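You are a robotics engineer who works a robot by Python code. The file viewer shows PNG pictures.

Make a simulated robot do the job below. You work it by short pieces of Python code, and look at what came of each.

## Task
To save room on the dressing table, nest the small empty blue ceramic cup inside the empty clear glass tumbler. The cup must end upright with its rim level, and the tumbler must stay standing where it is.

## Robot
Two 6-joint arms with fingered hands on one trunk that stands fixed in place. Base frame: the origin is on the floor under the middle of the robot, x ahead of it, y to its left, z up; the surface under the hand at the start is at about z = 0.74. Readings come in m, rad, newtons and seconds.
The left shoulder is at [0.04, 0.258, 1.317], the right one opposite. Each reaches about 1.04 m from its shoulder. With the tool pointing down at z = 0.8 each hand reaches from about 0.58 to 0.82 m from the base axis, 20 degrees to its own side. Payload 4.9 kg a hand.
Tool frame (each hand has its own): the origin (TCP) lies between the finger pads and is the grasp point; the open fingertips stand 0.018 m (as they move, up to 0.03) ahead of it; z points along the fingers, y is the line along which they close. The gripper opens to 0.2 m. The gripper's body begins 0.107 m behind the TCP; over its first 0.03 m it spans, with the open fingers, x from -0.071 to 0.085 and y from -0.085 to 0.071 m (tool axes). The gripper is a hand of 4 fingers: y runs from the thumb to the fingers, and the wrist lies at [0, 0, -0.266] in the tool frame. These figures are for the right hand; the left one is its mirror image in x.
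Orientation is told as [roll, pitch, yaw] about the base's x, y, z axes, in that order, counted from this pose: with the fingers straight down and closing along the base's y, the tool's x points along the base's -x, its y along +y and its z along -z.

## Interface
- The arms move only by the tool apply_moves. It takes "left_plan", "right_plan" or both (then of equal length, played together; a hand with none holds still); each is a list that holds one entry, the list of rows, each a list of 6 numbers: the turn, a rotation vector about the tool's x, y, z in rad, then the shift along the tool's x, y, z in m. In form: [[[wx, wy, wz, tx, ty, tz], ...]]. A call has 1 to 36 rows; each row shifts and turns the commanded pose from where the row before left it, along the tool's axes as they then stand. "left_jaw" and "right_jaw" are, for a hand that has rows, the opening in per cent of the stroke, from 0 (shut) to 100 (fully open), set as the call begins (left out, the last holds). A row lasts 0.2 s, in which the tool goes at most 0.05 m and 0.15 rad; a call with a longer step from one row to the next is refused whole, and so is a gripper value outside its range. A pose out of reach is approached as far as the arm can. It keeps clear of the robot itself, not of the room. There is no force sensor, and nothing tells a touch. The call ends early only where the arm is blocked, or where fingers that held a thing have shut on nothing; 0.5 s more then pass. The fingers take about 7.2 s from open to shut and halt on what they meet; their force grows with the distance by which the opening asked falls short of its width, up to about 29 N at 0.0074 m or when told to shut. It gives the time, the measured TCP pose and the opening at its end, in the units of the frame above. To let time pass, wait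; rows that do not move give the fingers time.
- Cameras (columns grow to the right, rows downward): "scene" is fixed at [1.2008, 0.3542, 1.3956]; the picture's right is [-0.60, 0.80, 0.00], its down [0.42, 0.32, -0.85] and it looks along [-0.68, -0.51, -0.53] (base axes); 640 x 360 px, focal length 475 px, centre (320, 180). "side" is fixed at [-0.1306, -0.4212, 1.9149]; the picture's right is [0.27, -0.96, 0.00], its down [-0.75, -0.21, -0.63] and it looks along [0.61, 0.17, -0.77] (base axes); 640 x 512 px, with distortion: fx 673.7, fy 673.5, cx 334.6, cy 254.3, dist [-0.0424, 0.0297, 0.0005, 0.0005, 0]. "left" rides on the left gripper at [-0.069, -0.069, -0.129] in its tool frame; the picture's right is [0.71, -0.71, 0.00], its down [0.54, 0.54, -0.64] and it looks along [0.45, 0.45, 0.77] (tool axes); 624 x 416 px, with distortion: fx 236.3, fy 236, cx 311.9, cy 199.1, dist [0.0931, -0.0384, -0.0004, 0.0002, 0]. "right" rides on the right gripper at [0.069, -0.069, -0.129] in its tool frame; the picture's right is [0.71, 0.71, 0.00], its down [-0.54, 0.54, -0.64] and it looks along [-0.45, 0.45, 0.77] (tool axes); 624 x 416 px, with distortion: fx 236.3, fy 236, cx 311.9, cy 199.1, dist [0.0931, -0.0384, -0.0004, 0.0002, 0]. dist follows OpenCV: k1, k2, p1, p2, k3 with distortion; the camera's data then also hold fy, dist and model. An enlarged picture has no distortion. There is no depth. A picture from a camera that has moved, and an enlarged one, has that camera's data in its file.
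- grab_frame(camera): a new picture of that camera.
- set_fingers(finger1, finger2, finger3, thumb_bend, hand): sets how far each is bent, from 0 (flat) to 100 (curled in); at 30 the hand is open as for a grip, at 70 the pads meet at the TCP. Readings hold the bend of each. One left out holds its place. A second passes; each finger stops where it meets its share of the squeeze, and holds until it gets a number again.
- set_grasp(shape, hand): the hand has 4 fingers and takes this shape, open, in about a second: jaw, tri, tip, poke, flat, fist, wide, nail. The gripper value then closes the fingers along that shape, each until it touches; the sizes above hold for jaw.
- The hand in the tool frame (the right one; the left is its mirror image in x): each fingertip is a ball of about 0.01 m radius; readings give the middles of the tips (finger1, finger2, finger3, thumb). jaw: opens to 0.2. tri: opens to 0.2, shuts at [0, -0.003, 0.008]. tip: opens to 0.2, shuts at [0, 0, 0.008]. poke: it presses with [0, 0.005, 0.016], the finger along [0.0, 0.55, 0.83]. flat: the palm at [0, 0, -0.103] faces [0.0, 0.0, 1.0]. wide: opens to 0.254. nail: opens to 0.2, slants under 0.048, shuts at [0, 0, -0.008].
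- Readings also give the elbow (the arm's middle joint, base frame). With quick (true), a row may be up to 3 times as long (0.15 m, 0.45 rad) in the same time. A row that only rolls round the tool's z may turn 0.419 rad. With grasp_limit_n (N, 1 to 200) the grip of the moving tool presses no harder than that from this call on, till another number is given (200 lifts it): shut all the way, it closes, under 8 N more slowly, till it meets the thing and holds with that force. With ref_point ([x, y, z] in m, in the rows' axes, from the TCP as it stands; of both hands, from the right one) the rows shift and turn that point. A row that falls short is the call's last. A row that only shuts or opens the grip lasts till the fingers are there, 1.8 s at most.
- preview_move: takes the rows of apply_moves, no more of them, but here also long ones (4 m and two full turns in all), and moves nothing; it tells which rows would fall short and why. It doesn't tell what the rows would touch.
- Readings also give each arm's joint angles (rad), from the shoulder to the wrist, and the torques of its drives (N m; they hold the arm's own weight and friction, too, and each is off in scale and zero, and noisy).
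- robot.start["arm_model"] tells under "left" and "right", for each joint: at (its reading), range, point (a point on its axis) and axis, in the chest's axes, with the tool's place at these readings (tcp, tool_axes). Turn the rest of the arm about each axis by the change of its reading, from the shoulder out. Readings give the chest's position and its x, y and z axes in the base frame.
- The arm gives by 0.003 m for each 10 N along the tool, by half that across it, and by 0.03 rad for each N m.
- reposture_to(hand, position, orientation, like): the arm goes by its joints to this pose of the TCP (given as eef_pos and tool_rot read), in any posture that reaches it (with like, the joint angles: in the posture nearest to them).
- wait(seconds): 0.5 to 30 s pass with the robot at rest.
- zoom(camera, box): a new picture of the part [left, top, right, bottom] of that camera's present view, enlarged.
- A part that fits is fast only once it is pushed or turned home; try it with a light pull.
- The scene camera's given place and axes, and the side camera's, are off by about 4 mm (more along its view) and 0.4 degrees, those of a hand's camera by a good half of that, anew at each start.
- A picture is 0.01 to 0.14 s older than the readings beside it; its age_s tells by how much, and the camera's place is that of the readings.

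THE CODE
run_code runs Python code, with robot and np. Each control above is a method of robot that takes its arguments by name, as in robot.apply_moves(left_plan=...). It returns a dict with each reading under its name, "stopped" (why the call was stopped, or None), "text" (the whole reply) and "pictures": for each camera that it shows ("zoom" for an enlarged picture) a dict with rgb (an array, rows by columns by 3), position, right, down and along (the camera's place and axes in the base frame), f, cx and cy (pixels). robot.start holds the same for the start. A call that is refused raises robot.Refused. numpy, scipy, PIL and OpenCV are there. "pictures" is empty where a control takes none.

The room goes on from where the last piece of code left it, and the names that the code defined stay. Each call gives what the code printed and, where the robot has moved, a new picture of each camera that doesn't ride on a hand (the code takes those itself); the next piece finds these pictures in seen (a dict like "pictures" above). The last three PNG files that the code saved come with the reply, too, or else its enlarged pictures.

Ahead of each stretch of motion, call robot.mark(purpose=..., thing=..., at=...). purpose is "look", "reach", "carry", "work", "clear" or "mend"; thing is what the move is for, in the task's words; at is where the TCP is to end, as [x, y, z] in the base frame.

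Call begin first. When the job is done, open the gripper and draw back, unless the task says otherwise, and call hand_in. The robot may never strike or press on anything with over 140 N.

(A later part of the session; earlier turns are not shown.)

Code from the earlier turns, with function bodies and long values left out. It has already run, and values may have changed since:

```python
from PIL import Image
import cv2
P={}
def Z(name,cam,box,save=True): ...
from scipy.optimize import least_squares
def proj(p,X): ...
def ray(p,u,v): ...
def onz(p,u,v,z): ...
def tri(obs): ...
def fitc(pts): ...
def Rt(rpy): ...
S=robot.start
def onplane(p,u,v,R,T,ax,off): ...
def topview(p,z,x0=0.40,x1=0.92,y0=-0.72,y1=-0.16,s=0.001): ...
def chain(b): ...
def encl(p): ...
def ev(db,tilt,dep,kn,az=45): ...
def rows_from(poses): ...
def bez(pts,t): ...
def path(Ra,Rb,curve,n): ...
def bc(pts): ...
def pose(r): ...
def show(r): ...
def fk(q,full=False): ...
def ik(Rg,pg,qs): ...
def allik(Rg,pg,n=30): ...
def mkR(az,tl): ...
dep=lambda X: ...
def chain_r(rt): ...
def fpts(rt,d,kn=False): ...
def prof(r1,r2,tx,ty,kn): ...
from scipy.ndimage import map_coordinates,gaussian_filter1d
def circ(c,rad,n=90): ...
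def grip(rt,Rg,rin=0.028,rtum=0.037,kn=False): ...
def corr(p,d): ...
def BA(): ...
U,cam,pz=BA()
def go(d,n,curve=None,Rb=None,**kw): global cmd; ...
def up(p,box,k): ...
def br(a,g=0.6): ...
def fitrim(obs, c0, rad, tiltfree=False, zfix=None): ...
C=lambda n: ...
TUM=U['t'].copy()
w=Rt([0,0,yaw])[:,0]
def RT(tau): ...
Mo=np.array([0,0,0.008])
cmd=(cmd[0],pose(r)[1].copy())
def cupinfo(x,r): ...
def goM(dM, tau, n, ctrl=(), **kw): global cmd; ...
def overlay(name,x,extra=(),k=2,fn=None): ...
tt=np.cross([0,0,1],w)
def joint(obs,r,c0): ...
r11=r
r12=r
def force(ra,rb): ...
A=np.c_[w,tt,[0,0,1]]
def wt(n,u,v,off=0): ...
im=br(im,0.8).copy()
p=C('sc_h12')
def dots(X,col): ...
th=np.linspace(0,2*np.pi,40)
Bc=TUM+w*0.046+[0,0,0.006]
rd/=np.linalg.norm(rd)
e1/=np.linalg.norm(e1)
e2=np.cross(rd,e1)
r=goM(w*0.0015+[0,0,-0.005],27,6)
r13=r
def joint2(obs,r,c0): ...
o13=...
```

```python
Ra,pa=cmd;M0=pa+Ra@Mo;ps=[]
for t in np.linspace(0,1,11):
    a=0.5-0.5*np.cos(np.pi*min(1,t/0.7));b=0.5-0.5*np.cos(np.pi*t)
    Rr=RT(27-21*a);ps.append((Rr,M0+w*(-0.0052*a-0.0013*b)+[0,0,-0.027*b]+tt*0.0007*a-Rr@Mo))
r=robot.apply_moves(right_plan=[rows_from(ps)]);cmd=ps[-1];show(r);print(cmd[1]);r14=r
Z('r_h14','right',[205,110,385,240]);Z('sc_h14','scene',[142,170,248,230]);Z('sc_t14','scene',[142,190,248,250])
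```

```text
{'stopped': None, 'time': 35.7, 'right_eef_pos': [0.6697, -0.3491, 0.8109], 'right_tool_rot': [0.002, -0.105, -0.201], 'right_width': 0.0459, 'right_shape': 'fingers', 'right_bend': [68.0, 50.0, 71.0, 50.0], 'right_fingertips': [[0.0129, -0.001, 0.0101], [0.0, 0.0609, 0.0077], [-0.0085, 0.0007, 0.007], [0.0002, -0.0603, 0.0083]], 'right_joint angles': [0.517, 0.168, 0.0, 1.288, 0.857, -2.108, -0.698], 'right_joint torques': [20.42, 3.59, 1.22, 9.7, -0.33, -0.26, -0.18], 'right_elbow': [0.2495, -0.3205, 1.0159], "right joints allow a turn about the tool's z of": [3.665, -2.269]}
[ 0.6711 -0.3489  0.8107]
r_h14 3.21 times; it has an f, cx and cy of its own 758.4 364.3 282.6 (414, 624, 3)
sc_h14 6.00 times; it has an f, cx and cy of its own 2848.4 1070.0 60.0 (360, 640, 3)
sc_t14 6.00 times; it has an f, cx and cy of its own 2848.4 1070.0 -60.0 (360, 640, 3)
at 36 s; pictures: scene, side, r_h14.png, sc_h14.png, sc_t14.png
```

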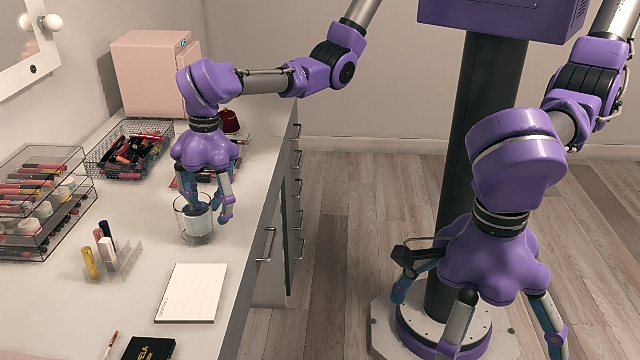

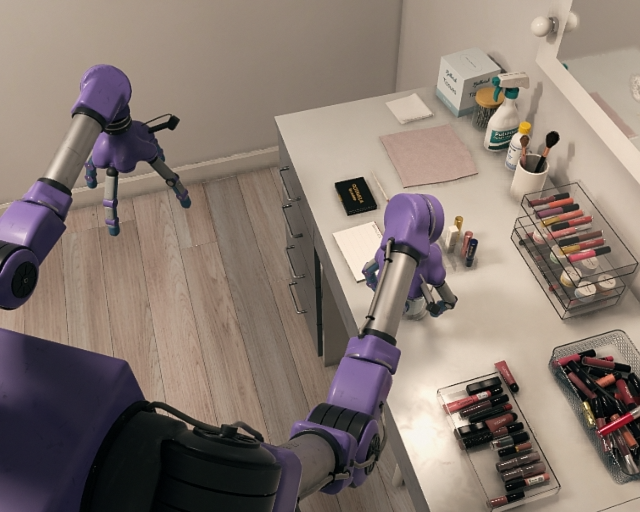

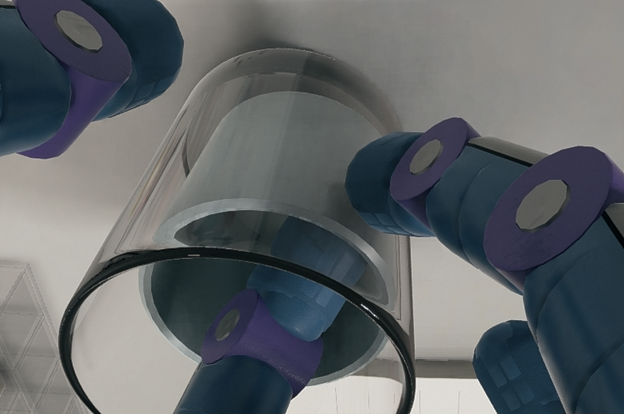

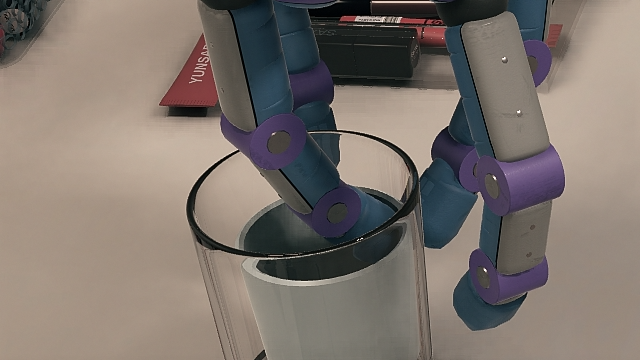

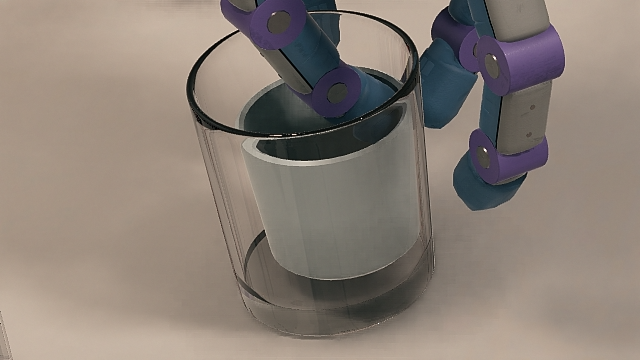

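```python
o14=[('r_h14','co',[(138,275),(143,305),(165,337),(197,364),(311,386),(345,377),(376,357),(387,340)]),
('r_h14','to',[(58,340),(72,295),(120,259),(200,247),(275,257),(345,285),(400,330),(416,380),(410,411),(93,412),(68,379)]),
('sc_t14','co',[(238,120),(250,100),(280,78),(362,66),(398,82)]),
('sc_t14','to',[(187,92),(200,62),(238,31),(340,10),(390,23),(419,62),(403,96),(350,124),(280,137),(225,132),(196,116)])]
x14=joint2(o14,r14,TUM+[0,0,-.02])
print(force(r14,r11))
overlay('sc_t14',x14,[circ(TUM,U['to'],48),circ(TUM+[0,0,-0.0805],0.0325,48)])
```

```text
rms 0.0004878457176708128 hand off [0.0009 0.0007 0.0016] tumbler rim moved (w,t) [ 0.0007 -0.0006] tilt [0.1071 0.8965]
cup rim [ 0.0047 -0.0016 -0.0198] tilt [-1.5376 -0.8582] outer tip [ 0.0471  0.0013 -0.033 ] inner tip [ 0.0262 -0.0004 -0.0277]
[3.9436 1.3992 6.0594]
at 36 s; pictures: sc_t14_o.png
```

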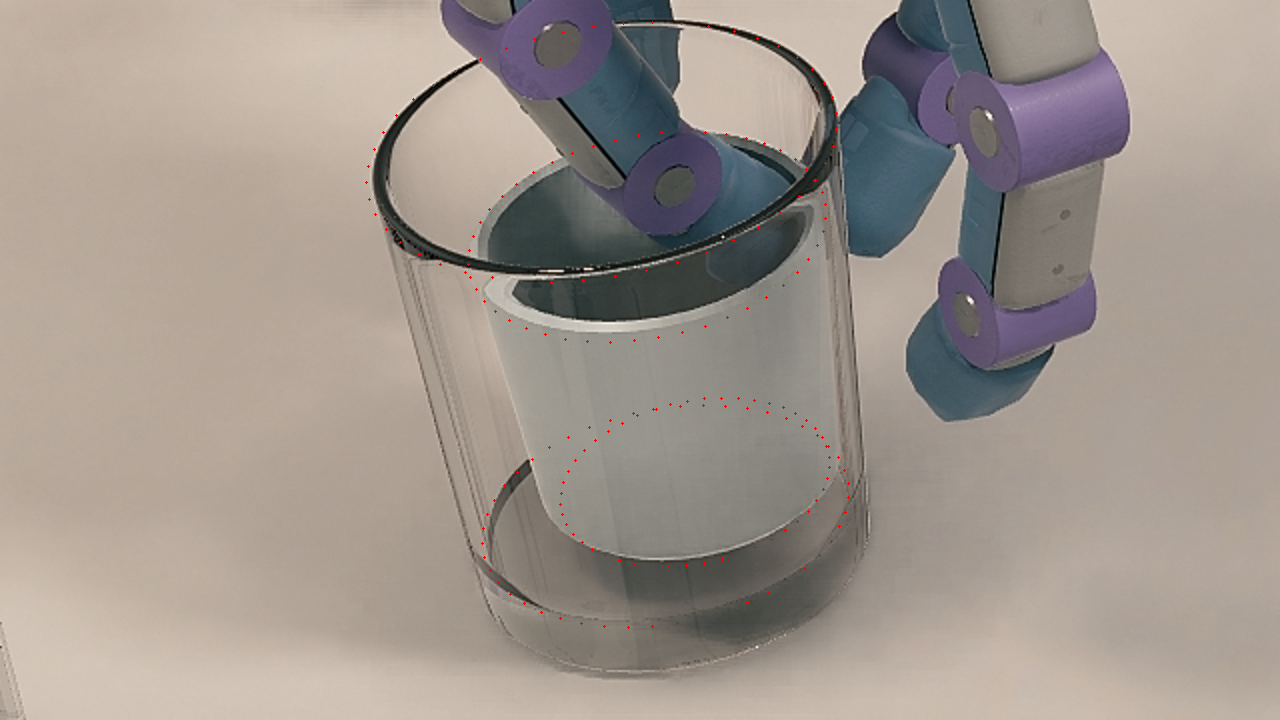

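```python
r=goM(-w*0.0008+tt*0.0004+[0,0,-0.008],6,4);r15=r
print(force(r15,r14))
Z('r_h15','right',[205,120,385,250]);Z('sc_t15','scene',[142,190,248,250])
```

```text
{'stopped': None, 'time': 37.0, 'right_eef_pos': [0.6714, -0.3495, 0.8026], 'right_tool_rot': [0.003, -0.099, -0.199], 'right_width': 0.0456, 'right_shape': 'fingers', 'right_bend': [68.0, 50.0, 70.0, 50.0], 'right_fingertips': [[0.0119, -0.0001, 0.0106], [0.0, 0.0609, 0.0077], [-0.0088, -0.0005, 0.0075], [0.0002, -0.0603, 0.0083]], 'right_joint angles': [0.517, 0.166, 0.0, 1.265, 0.838, -2.079, -0.717], 'right_joint torques': [21.52, 4.87, 0.57, 11.17, -0.46, 0.49, -0.09], 'right_elbow': [0.2483, -0.3194, 1.0133], "right joints allow a turn about the tool's z of": [3.665, -2.269]}
cmd [ 0.6718 -0.3495  0.8027]
[ 1.7898 -1.0112 -1.2506]
r_h15 3.21 times; it has an f, cx and cy of its own 757.4 364.1 251.2 (414, 624, 3)
sc_t15 6.00 times; it has an f, cx and cy of its own 2848.4 1070.0 -60.0 (360, 640, 3)
at 37 s; pictures: scene, side, r_h15.png, sc_t15.png
```

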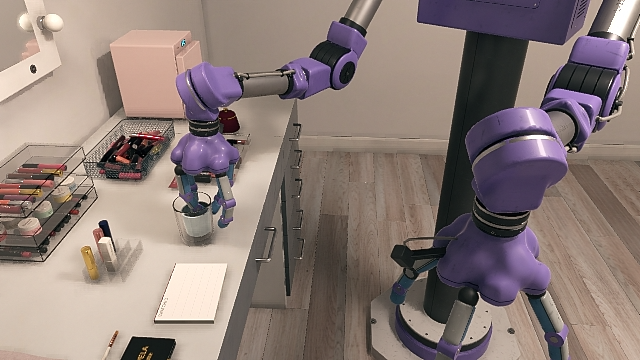

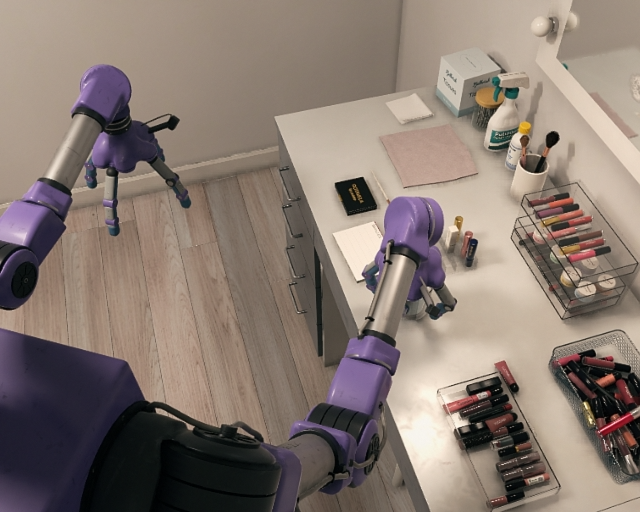

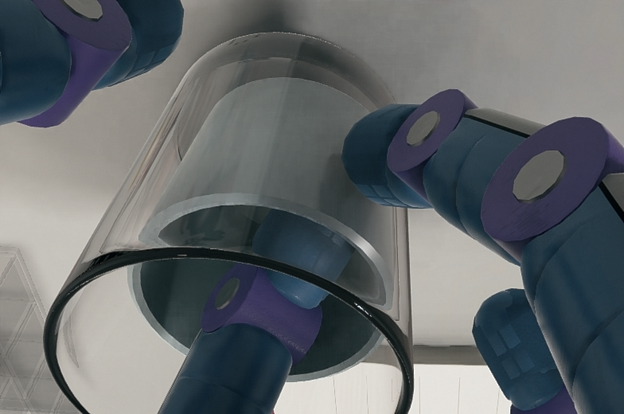

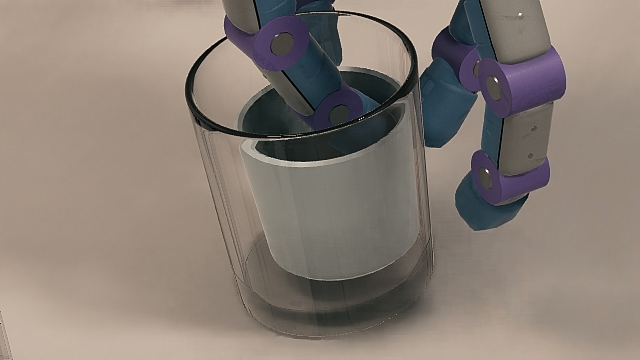

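```python
robot.mark(purpose='clear',thing='blue ceramic cup',at=[0.63,-0.36,0.96])
r=robot.set_fingers(finger1=65,finger3=67,hand='right');show(r);r16=r
Z('r_h16','right',[205,120,385,250]);Z('sc_t16','scene',[142,190,248,250]);Z('sd_t16','side',[360,250,466,335])
```

```text
{'stopped': None, 'time': 38.1, 'right_eef_pos': [0.6724, -0.3489, 0.8015], 'right_tool_rot': [0.001, -0.106, -0.203], 'right_width': 0.0489, 'right_shape': 'fingers', 'right_bend': [64.0, 50.0, 67.0, 50.0], 'right_fingertips': [[0.0226, 0.0003, 0.0088], [0.0, 0.0609, 0.0077], [-0.0166, 0.0004, 0.0084], [0.0002, -0.0603, 0.0083]], 'right_joint angles': [0.515, 0.164, 0.0, 1.265, 0.831, -2.068, -0.723], 'right_joint torques': [22.5, 4.72, 1.32, 12.57, -0.23, 0.03, -0.16], 'right_elbow': [0.2483, -0.3194, 1.0133]}
r_h16 3.21 times; it has an f, cx and cy of its own 757.4 364.1 251.2 (414, 624, 3)
sc_t16 6.00 times; it has an f, cx and cy of its own 2848.4 1070.0 -60.0 (360, 640, 3)
sd_t16 6.01 times; it has an f, cx and cy of its own 4047.3 -152.0 26.0 (512, 640, 3)
at 38 s; pictures: scene, side, r_h16.png, sc_t16.png, sd_t16.png
```

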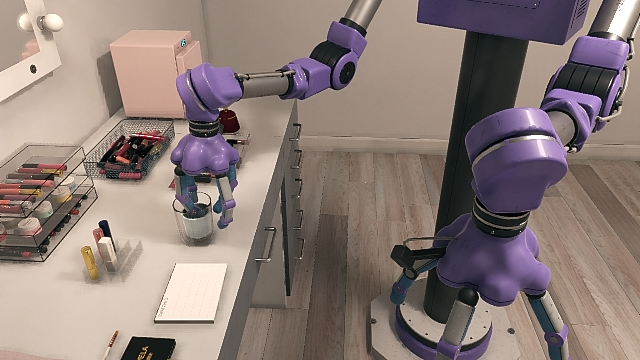

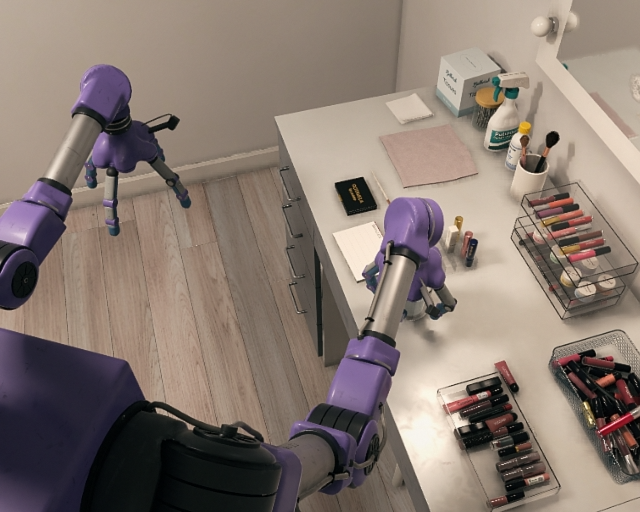

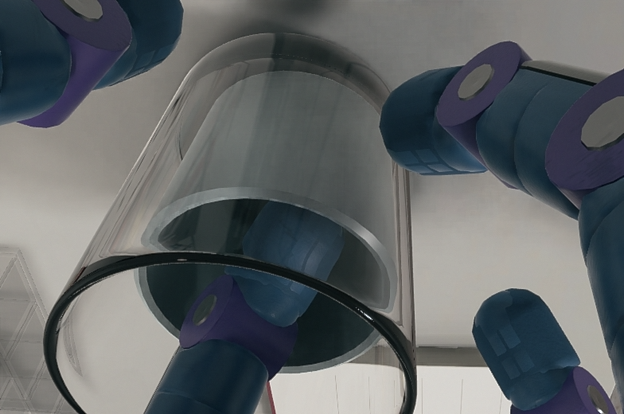

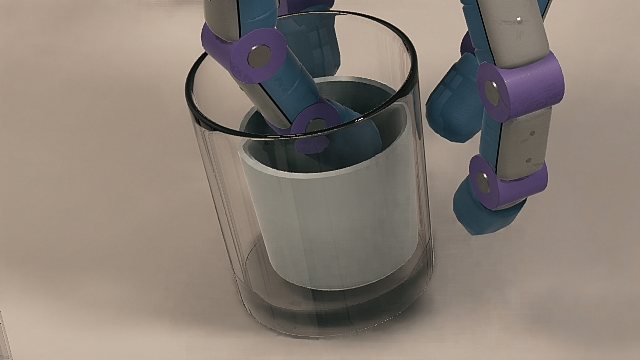

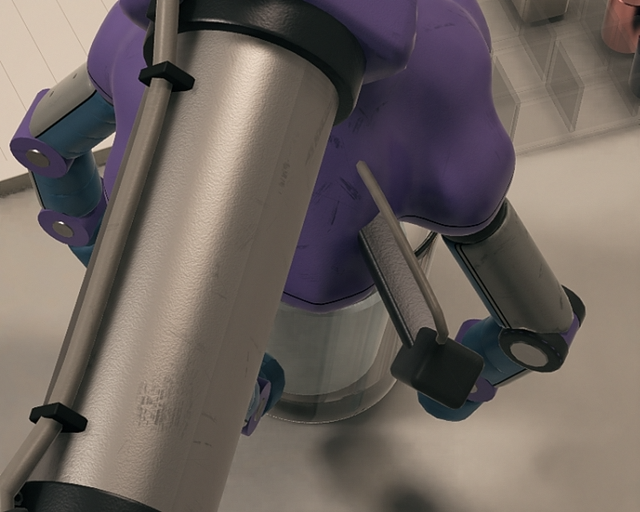

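```python
Z('r_h17','right',[205,135,385,265],save=False);Z('sc_t17','scene',[142,190,248,250],save=False)
Image.fromarray(br(up(P['r_h17'],(0,0,500,414),2),0.7)).save('a.png')
Image.fromarray(br(up(P['sc_t17'],(170,0,470,360),3),0.75)).save('b.png')
Image.fromarray(br(np.hstack([up(P['sd_t'],(200,280,440,440),3),up(P['sd_t16'],(200,280,440,440),3)]),0.8)).save('c.png')
```

```text
r_h17 3.20 times; it has an f, cx and cy of its own 756.8 364.3 203.8 (414, 624, 3)
sc_t17 6.00 times; it has an f, cx and cy of its own 2848.4 1070.0 -60.0 (360, 640, 3)
at 38 s; pictures: a.png, b.png, c.png
```

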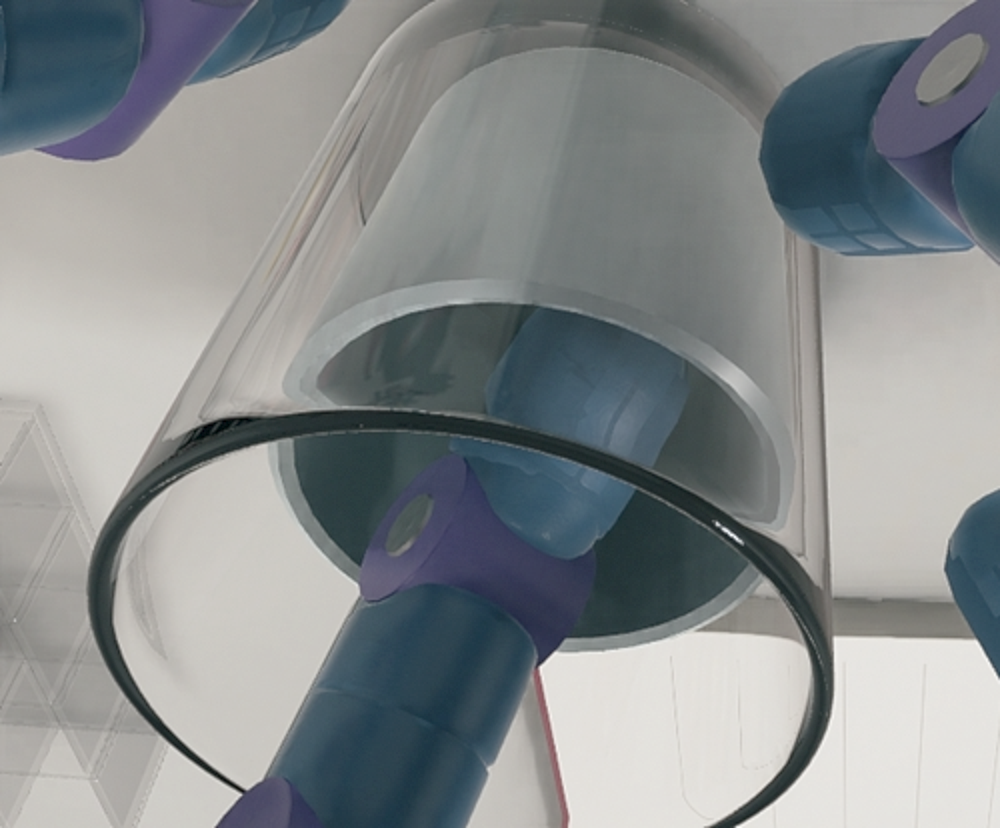

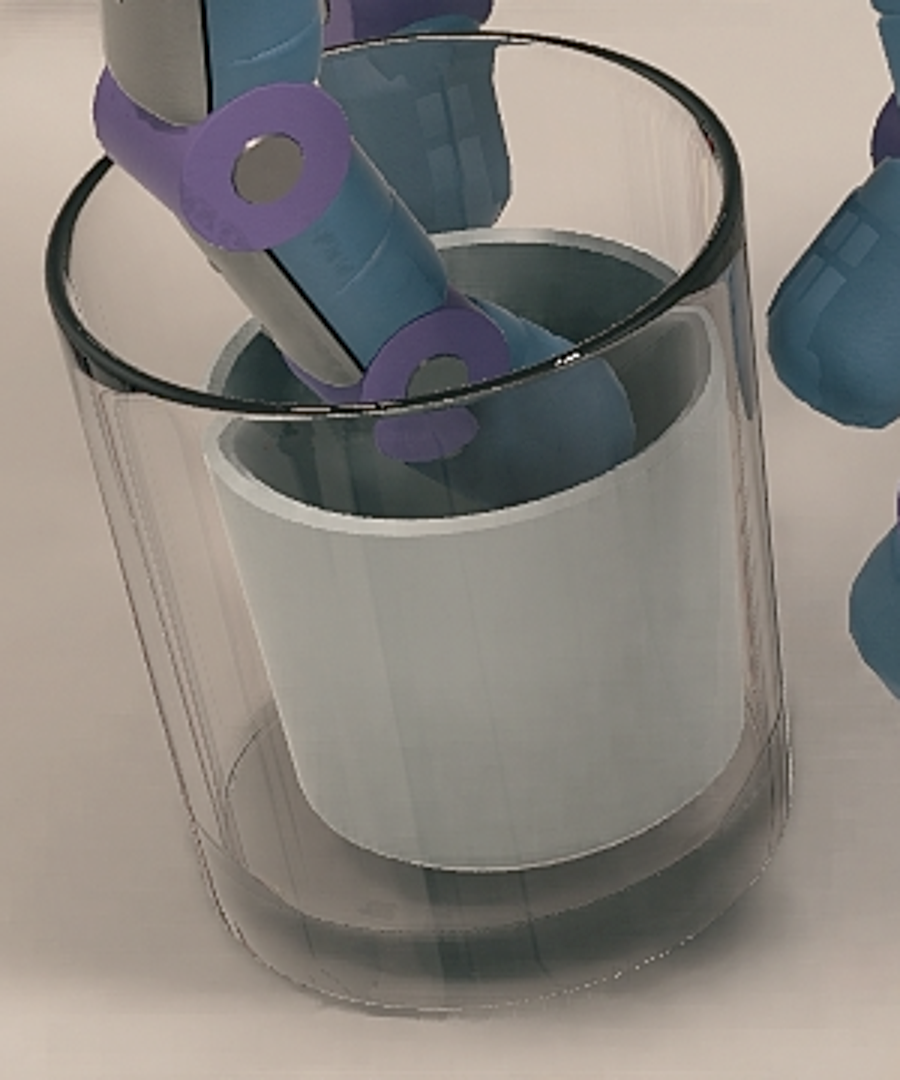

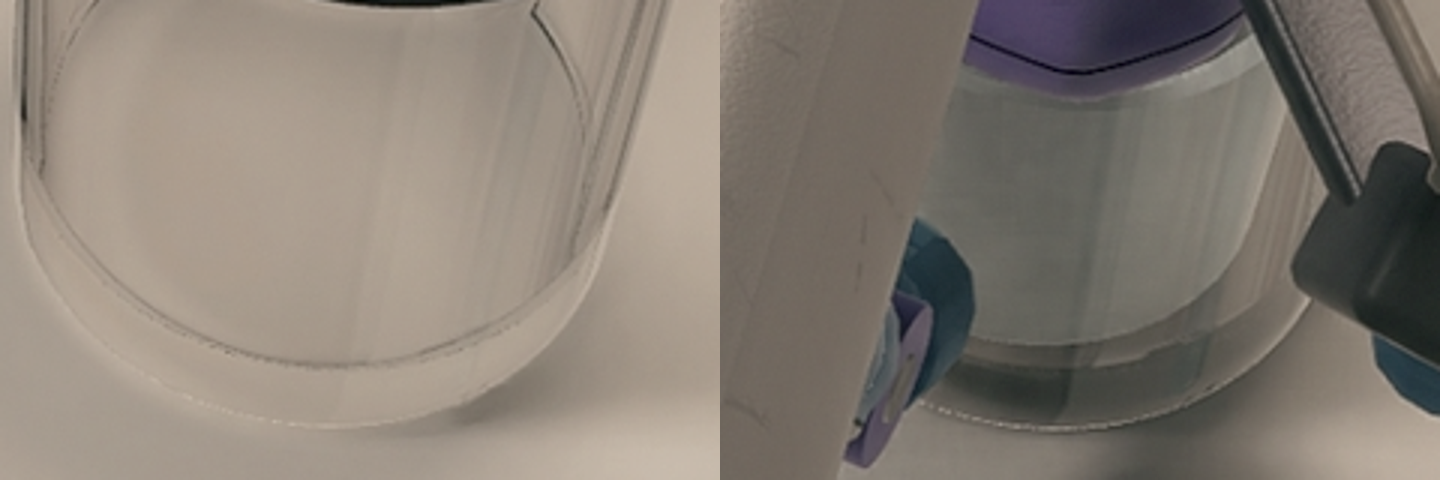

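```python
h=lambda L_:[(a/2,b/2) for a,b in L_];s3=lambda L_:[(170+a/3,b/3) for a,b in L_]
o17=[('r_h17','co',h([(269,455),(279,495),(310,540),(358,583),(548,649),(600,652),(670,640),(730,612),(762,580)])),
('r_h17','to',h([(87,595),(110,515),(190,442),(280,414),(380,408),(520,421),(650,467),(750,525),(815,605),(833,685),(810,760),(740,812),(230,787),(160,740),(110,675)])),
('sc_t17','co',s3([(206,388),(222,352),(252,318),(432,233),(520,228),(600,236),(660,258),(680,272)])),
('sc_t17','to',s3([(45,280),(65,205),(106,153),(325,44),(480,31),(600,50),(700,110),(743,200),(400,414),(320,418),(200,408)]))]
x17=joint2(o17,r16,TUM+[0,0,-.025])
```

```text
rms 0.0004345239735340156 hand off [0.0004 0.0026 0.0025] tumbler rim moved (w,t) [-0.0001 -0.001 ] tilt [ 1.0106 -0.5356]
cup rim [ 0.0035 -0.0027 -0.0235] tilt [-1.9076 -1.1564] outer tip [ 0.0543 -0.0008 -0.0422] inner tip [ 0.0153 -0.0007 -0.0376]
at 38 s; pictures: none, as the robot has not moved
```

```python
robot.mark(purpose='clear',thing='blue ceramic cup',at=[0.60,-0.35,0.98])
r=goM([0,0,0.105],6,7);r18=r
g=robot.grab_frame(camera='right');c=proj(g['pictures']['right'],TUM+[0,0,-0.03])[0]
Z('r_h18','right',[int(c[0]-75),int(c[1]-50),int(c[0]+75),int(c[1]+50)]);Z('sc_t18','scene',[142,190,248,250])
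```

```text
{'stopped': None, 'time': 39.9, 'right_eef_pos': [0.6715, -0.35, 0.9056], 'right_tool_rot': [0.002, -0.109, -0.202], 'right_width': 0.0486, 'right_shape': 'fingers', 'right_bend': [65.0, 50.0, 67.0, 50.0], 'right_fingertips': [[0.0216, -0.0004, 0.0085], [0.0, 0.0609, 0.0077], [-0.0166, 0.0004, 0.0084], [0.0002, -0.0603, 0.0083]], 'right_joint angles': [0.586, 0.187, 0.0, 1.421, 1.1, -2.449, -0.461], 'right_joint torques': [23.94, 4.99, 1.35, 11.75, -0.09, -0.17, -0.09], 'right_elbow': [0.2697, -0.3276, 1.0283], "right joints allow a turn about the tool's z of": [3.316, -2.443]}
cmd [ 0.6718 -0.3495  0.9077]
r_h18 4.20 times; it has an f, cx and cy of its own 992.7 373.0 447.0 (414, 624, 3)
sc_t18 6.00 times; it has an f, cx and cy of its own 2848.4 1070.0 -60.0 (360, 640, 3)
at 40 s; pictures: scene, side, r_h18.png, sc_t18.png
```

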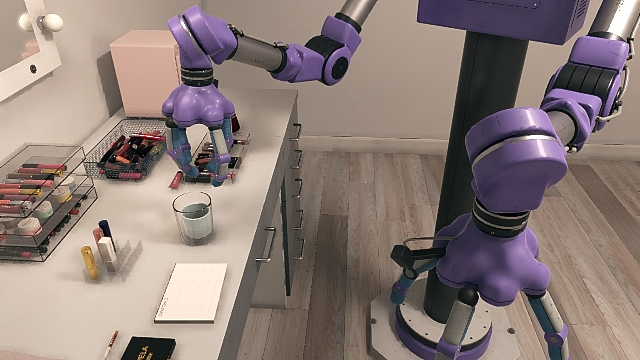

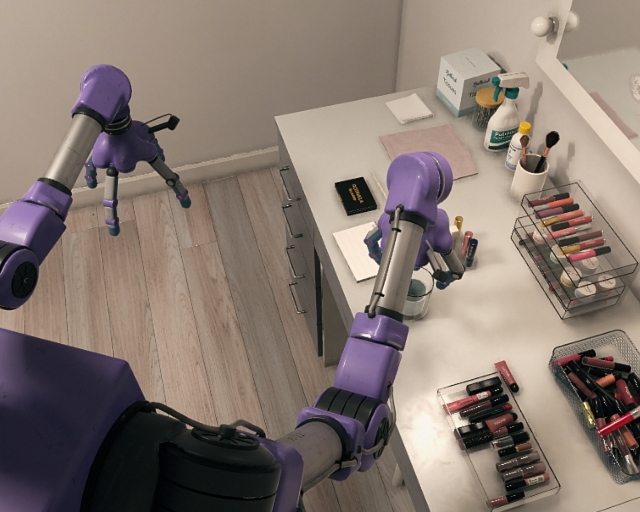

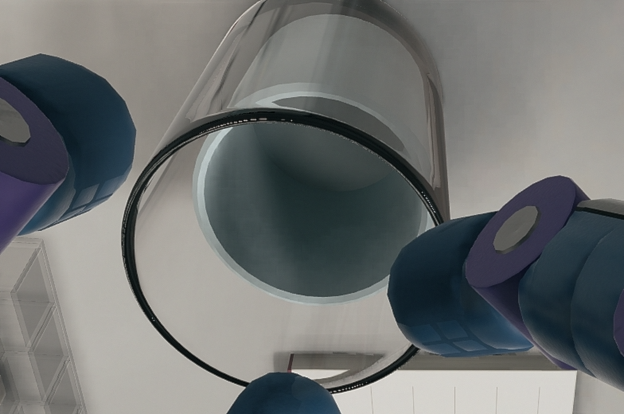

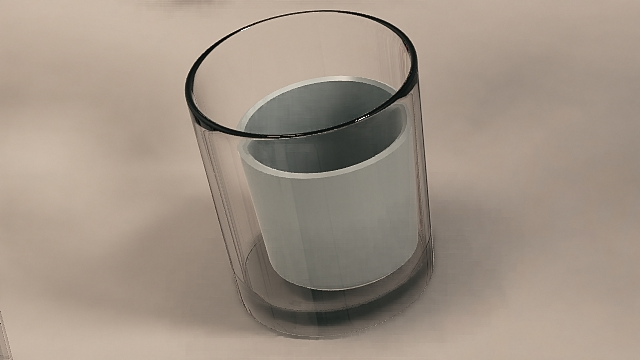

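```python
d=np.array([-0.07,-0.12,0.07])
robot.mark(purpose='clear',thing='blue ceramic cup',at=(cmd[1]+d).tolist())
r=goM(d,6,14,[[0,0,0.05]],right_jaw=100,grasp_limit_n=200)
if r['right_width']<0.19:
    r=robot.wait(seconds=float(max(0.5,(0.2-r['right_width'])/0.2*7.2)));show(r)
Z('sd_t19','side',[360,250,466,335],save=False);Z('sc_t19','scene',[142,190,248,250],save=False)
Image.fromarray(br(up(P['sd_t19'],(190,80,470,440),3),0.8)).save('a.png')
Image.fromarray(br(up(P['sc_t19'],(170,0,470,360),3),0.8)).save('b.png')
```

```text
{'stopped': None, 'time': 43.0, 'right_eef_pos': [0.6041, -0.4704, 0.9752], 'right_tool_rot': [0.0, -0.106, -0.2], 'right_width': 0.1998, 'right_shape': 'jaw', 'right_bend': [30.0, 30.0, 30.0, 30.0], 'right_fingertips': [[0.1106, -0.0008, 0.0076], [-0.0004, 0.1096, 0.008], [-0.1097, -0.0004, 0.0077], [0.0003, -0.1098, 0.0082]], 'right_joint angles': [0.504, 0.564, 0.0, 1.621, 1.707, -2.704, -0.197], 'right_joint torques': [20.35, 11.88, 0.88, 9.63, -0.31, -0.04, -0.18], 'right_elbow': [0.2222, -0.4567, 1.0565], "right joints allow a turn about the tool's z of": [3.142, -2.793]}
cmd [ 0.6018 -0.4695  0.9777]
sd_t19 6.01 times; it has an f, cx and cy of its own 4047.3 -152.0 26.0 (512, 640, 3)
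sc_t19 6.00 times; it has an f, cx and cy of its own 2848.4 1070.0 -60.0 (360, 640, 3)
at 43 s; pictures: scene, side, a.png, b.png
```

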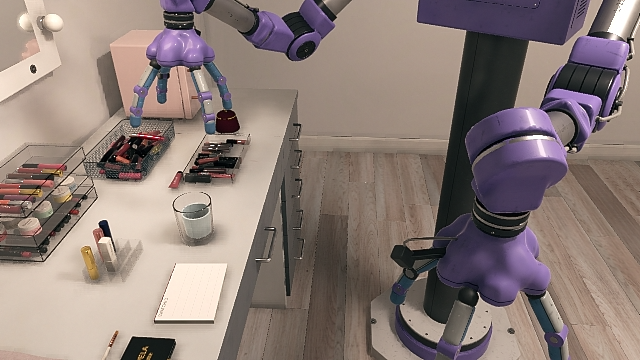

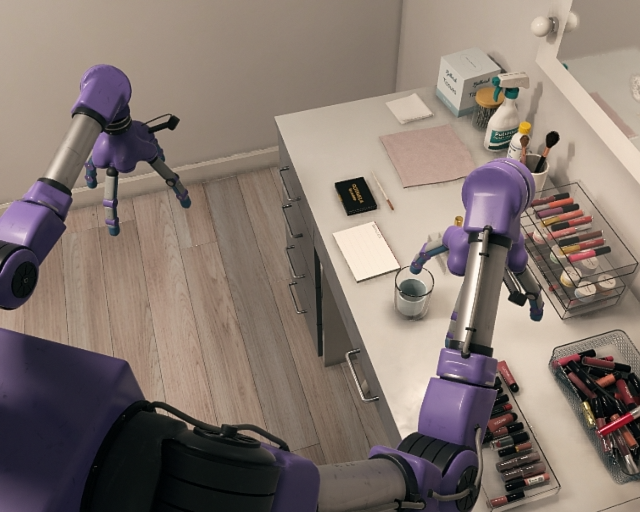

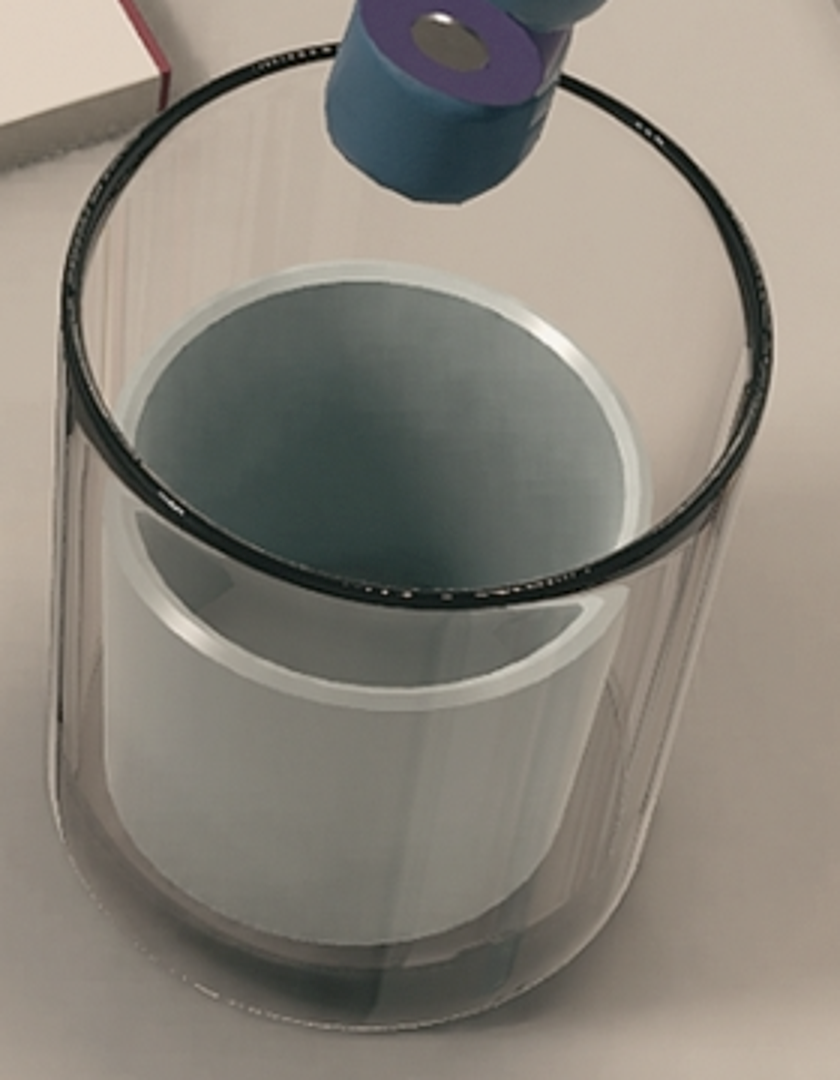

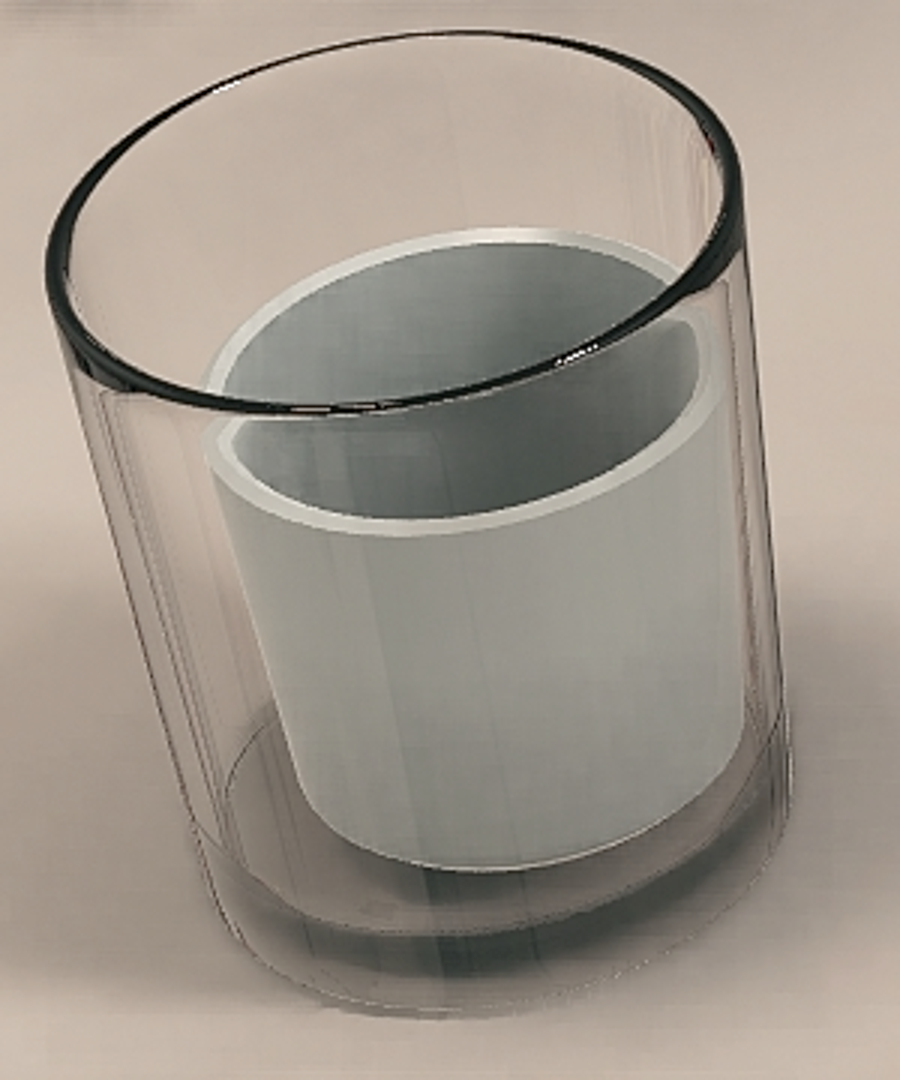

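```python
d3=lambda L_:[(190+a/3,80+b/3) for a,b in L_]
o19=[('sd_t19','co',d3([(115,415),(145,353),(210,296),(280,269),(365,259),(450,271),(530,305),(600,363),(640,430),(652,495)])),
('sd_t19','ci',d3([(136,445),(160,375),(220,316),(290,289),(365,281),(445,293),(520,326),(580,377),(615,435),(626,495),(616,548)])),
('sd_t19','to',d3([(61,305),(90,200),(165,112),(260,60),(565,75),(680,140),(750,240),(775,345),(752,450),(560,597),(440,609),(320,594)])),
('sc_t19','co',s3([(206,388),(222,352),(252,318),(335,265),(432,235),(520,228),(600,236),(660,258),(680,272)])),
('sc_t19','to',s3([(45,280),(65,205),(106,153),(215,84),(325,46),(480,30),(600,49),(700,108),(743,200),(400,412),(320,416)]))]
x19=joint2(o19,r,TUM+[0,0,-.025])
a=S['pictures']['scene']['rgb'][:,:320];b=seen['scene']['rgb'][:,:320]
Image.fromarray(np.hstack([a,b,np.clip(np.abs(a.astype(int)-b)*3,0,255).astype(np.uint8)])).save('diff.png')
```

```text
rms 0.00043894549606836173 hand off [0. 0. 0.] tumbler rim moved (w,t) [0.0003 0.0008] tilt [0. 0.]
cup rim [ 0.0039  0.0003 -0.0246] tilt [-2.1175  0.771 ] outer tip [0.1847 0.1331 0.1234] inner tip [-0.0344  0.1327  0.1466]
at 43 s; pictures: diff.png
```

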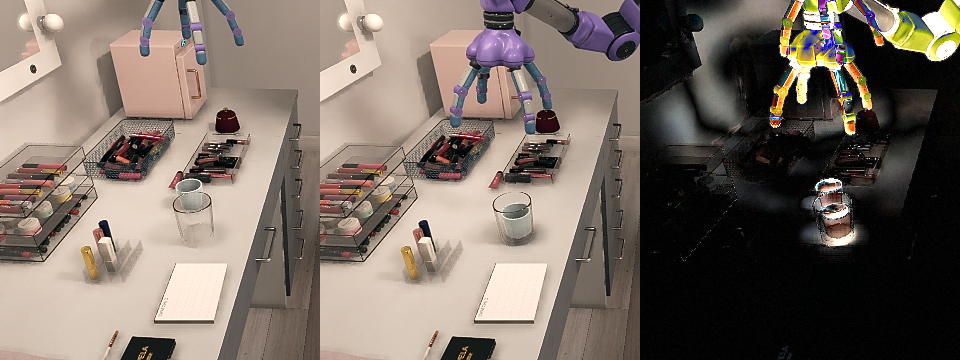

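```python
def edges(name,c,rad,a0,a1,n=40,span=0.0016):
    p=C(name);g=cv2.GaussianBlur(p['rgb'].astype(np.float32).mean(2),(0,0),0.7);v=c-p['position'];az=np.arctan2(v[1],v[0]);out=[]
    for t in az+np.radians(np.linspace(a0,a1,n)):
        rs=np.linspace(rad-span,rad+span,61);uv=proj(p,c+np.outer(rs,[np.cos(t),np.sin(t),0]))
        I=map_coordinates(g,[uv[:,1]-.5,uv[:,0]-.5],order=3);k=np.argmax(np.gradient(I));out.append(tuple(uv[k]))
    return (p,'ci',out)
for names,c in((('sd_cup','sc_cup'),U['c']),(('sd_t19','sc_t19'),x19[:3])):
    ob=[edges(names[0],c,U['ci'],-85,70),edges(names[1],c,U['ci'],-50,70)]
    x,e=fitrim(ob,c,U,True);print(names,x[:3],np.degrees(np.array([x[3],x[4],1])@A)[:2],e)
```

```text
('sd_cup', 'sc_cup') [ 0.6312 -0.4627  0.7955] [-0.8158  0.2703] 9.860583840106398e-05
('sd_t19', 'sc_t19') [ 0.7001 -0.3553  0.808 ] [-1.1361  0.5562] 0.00013297333672205236
at 43 s; pictures: none, as the robot has not moved
```

Request:
hand_in()

```text
Handed in.
```

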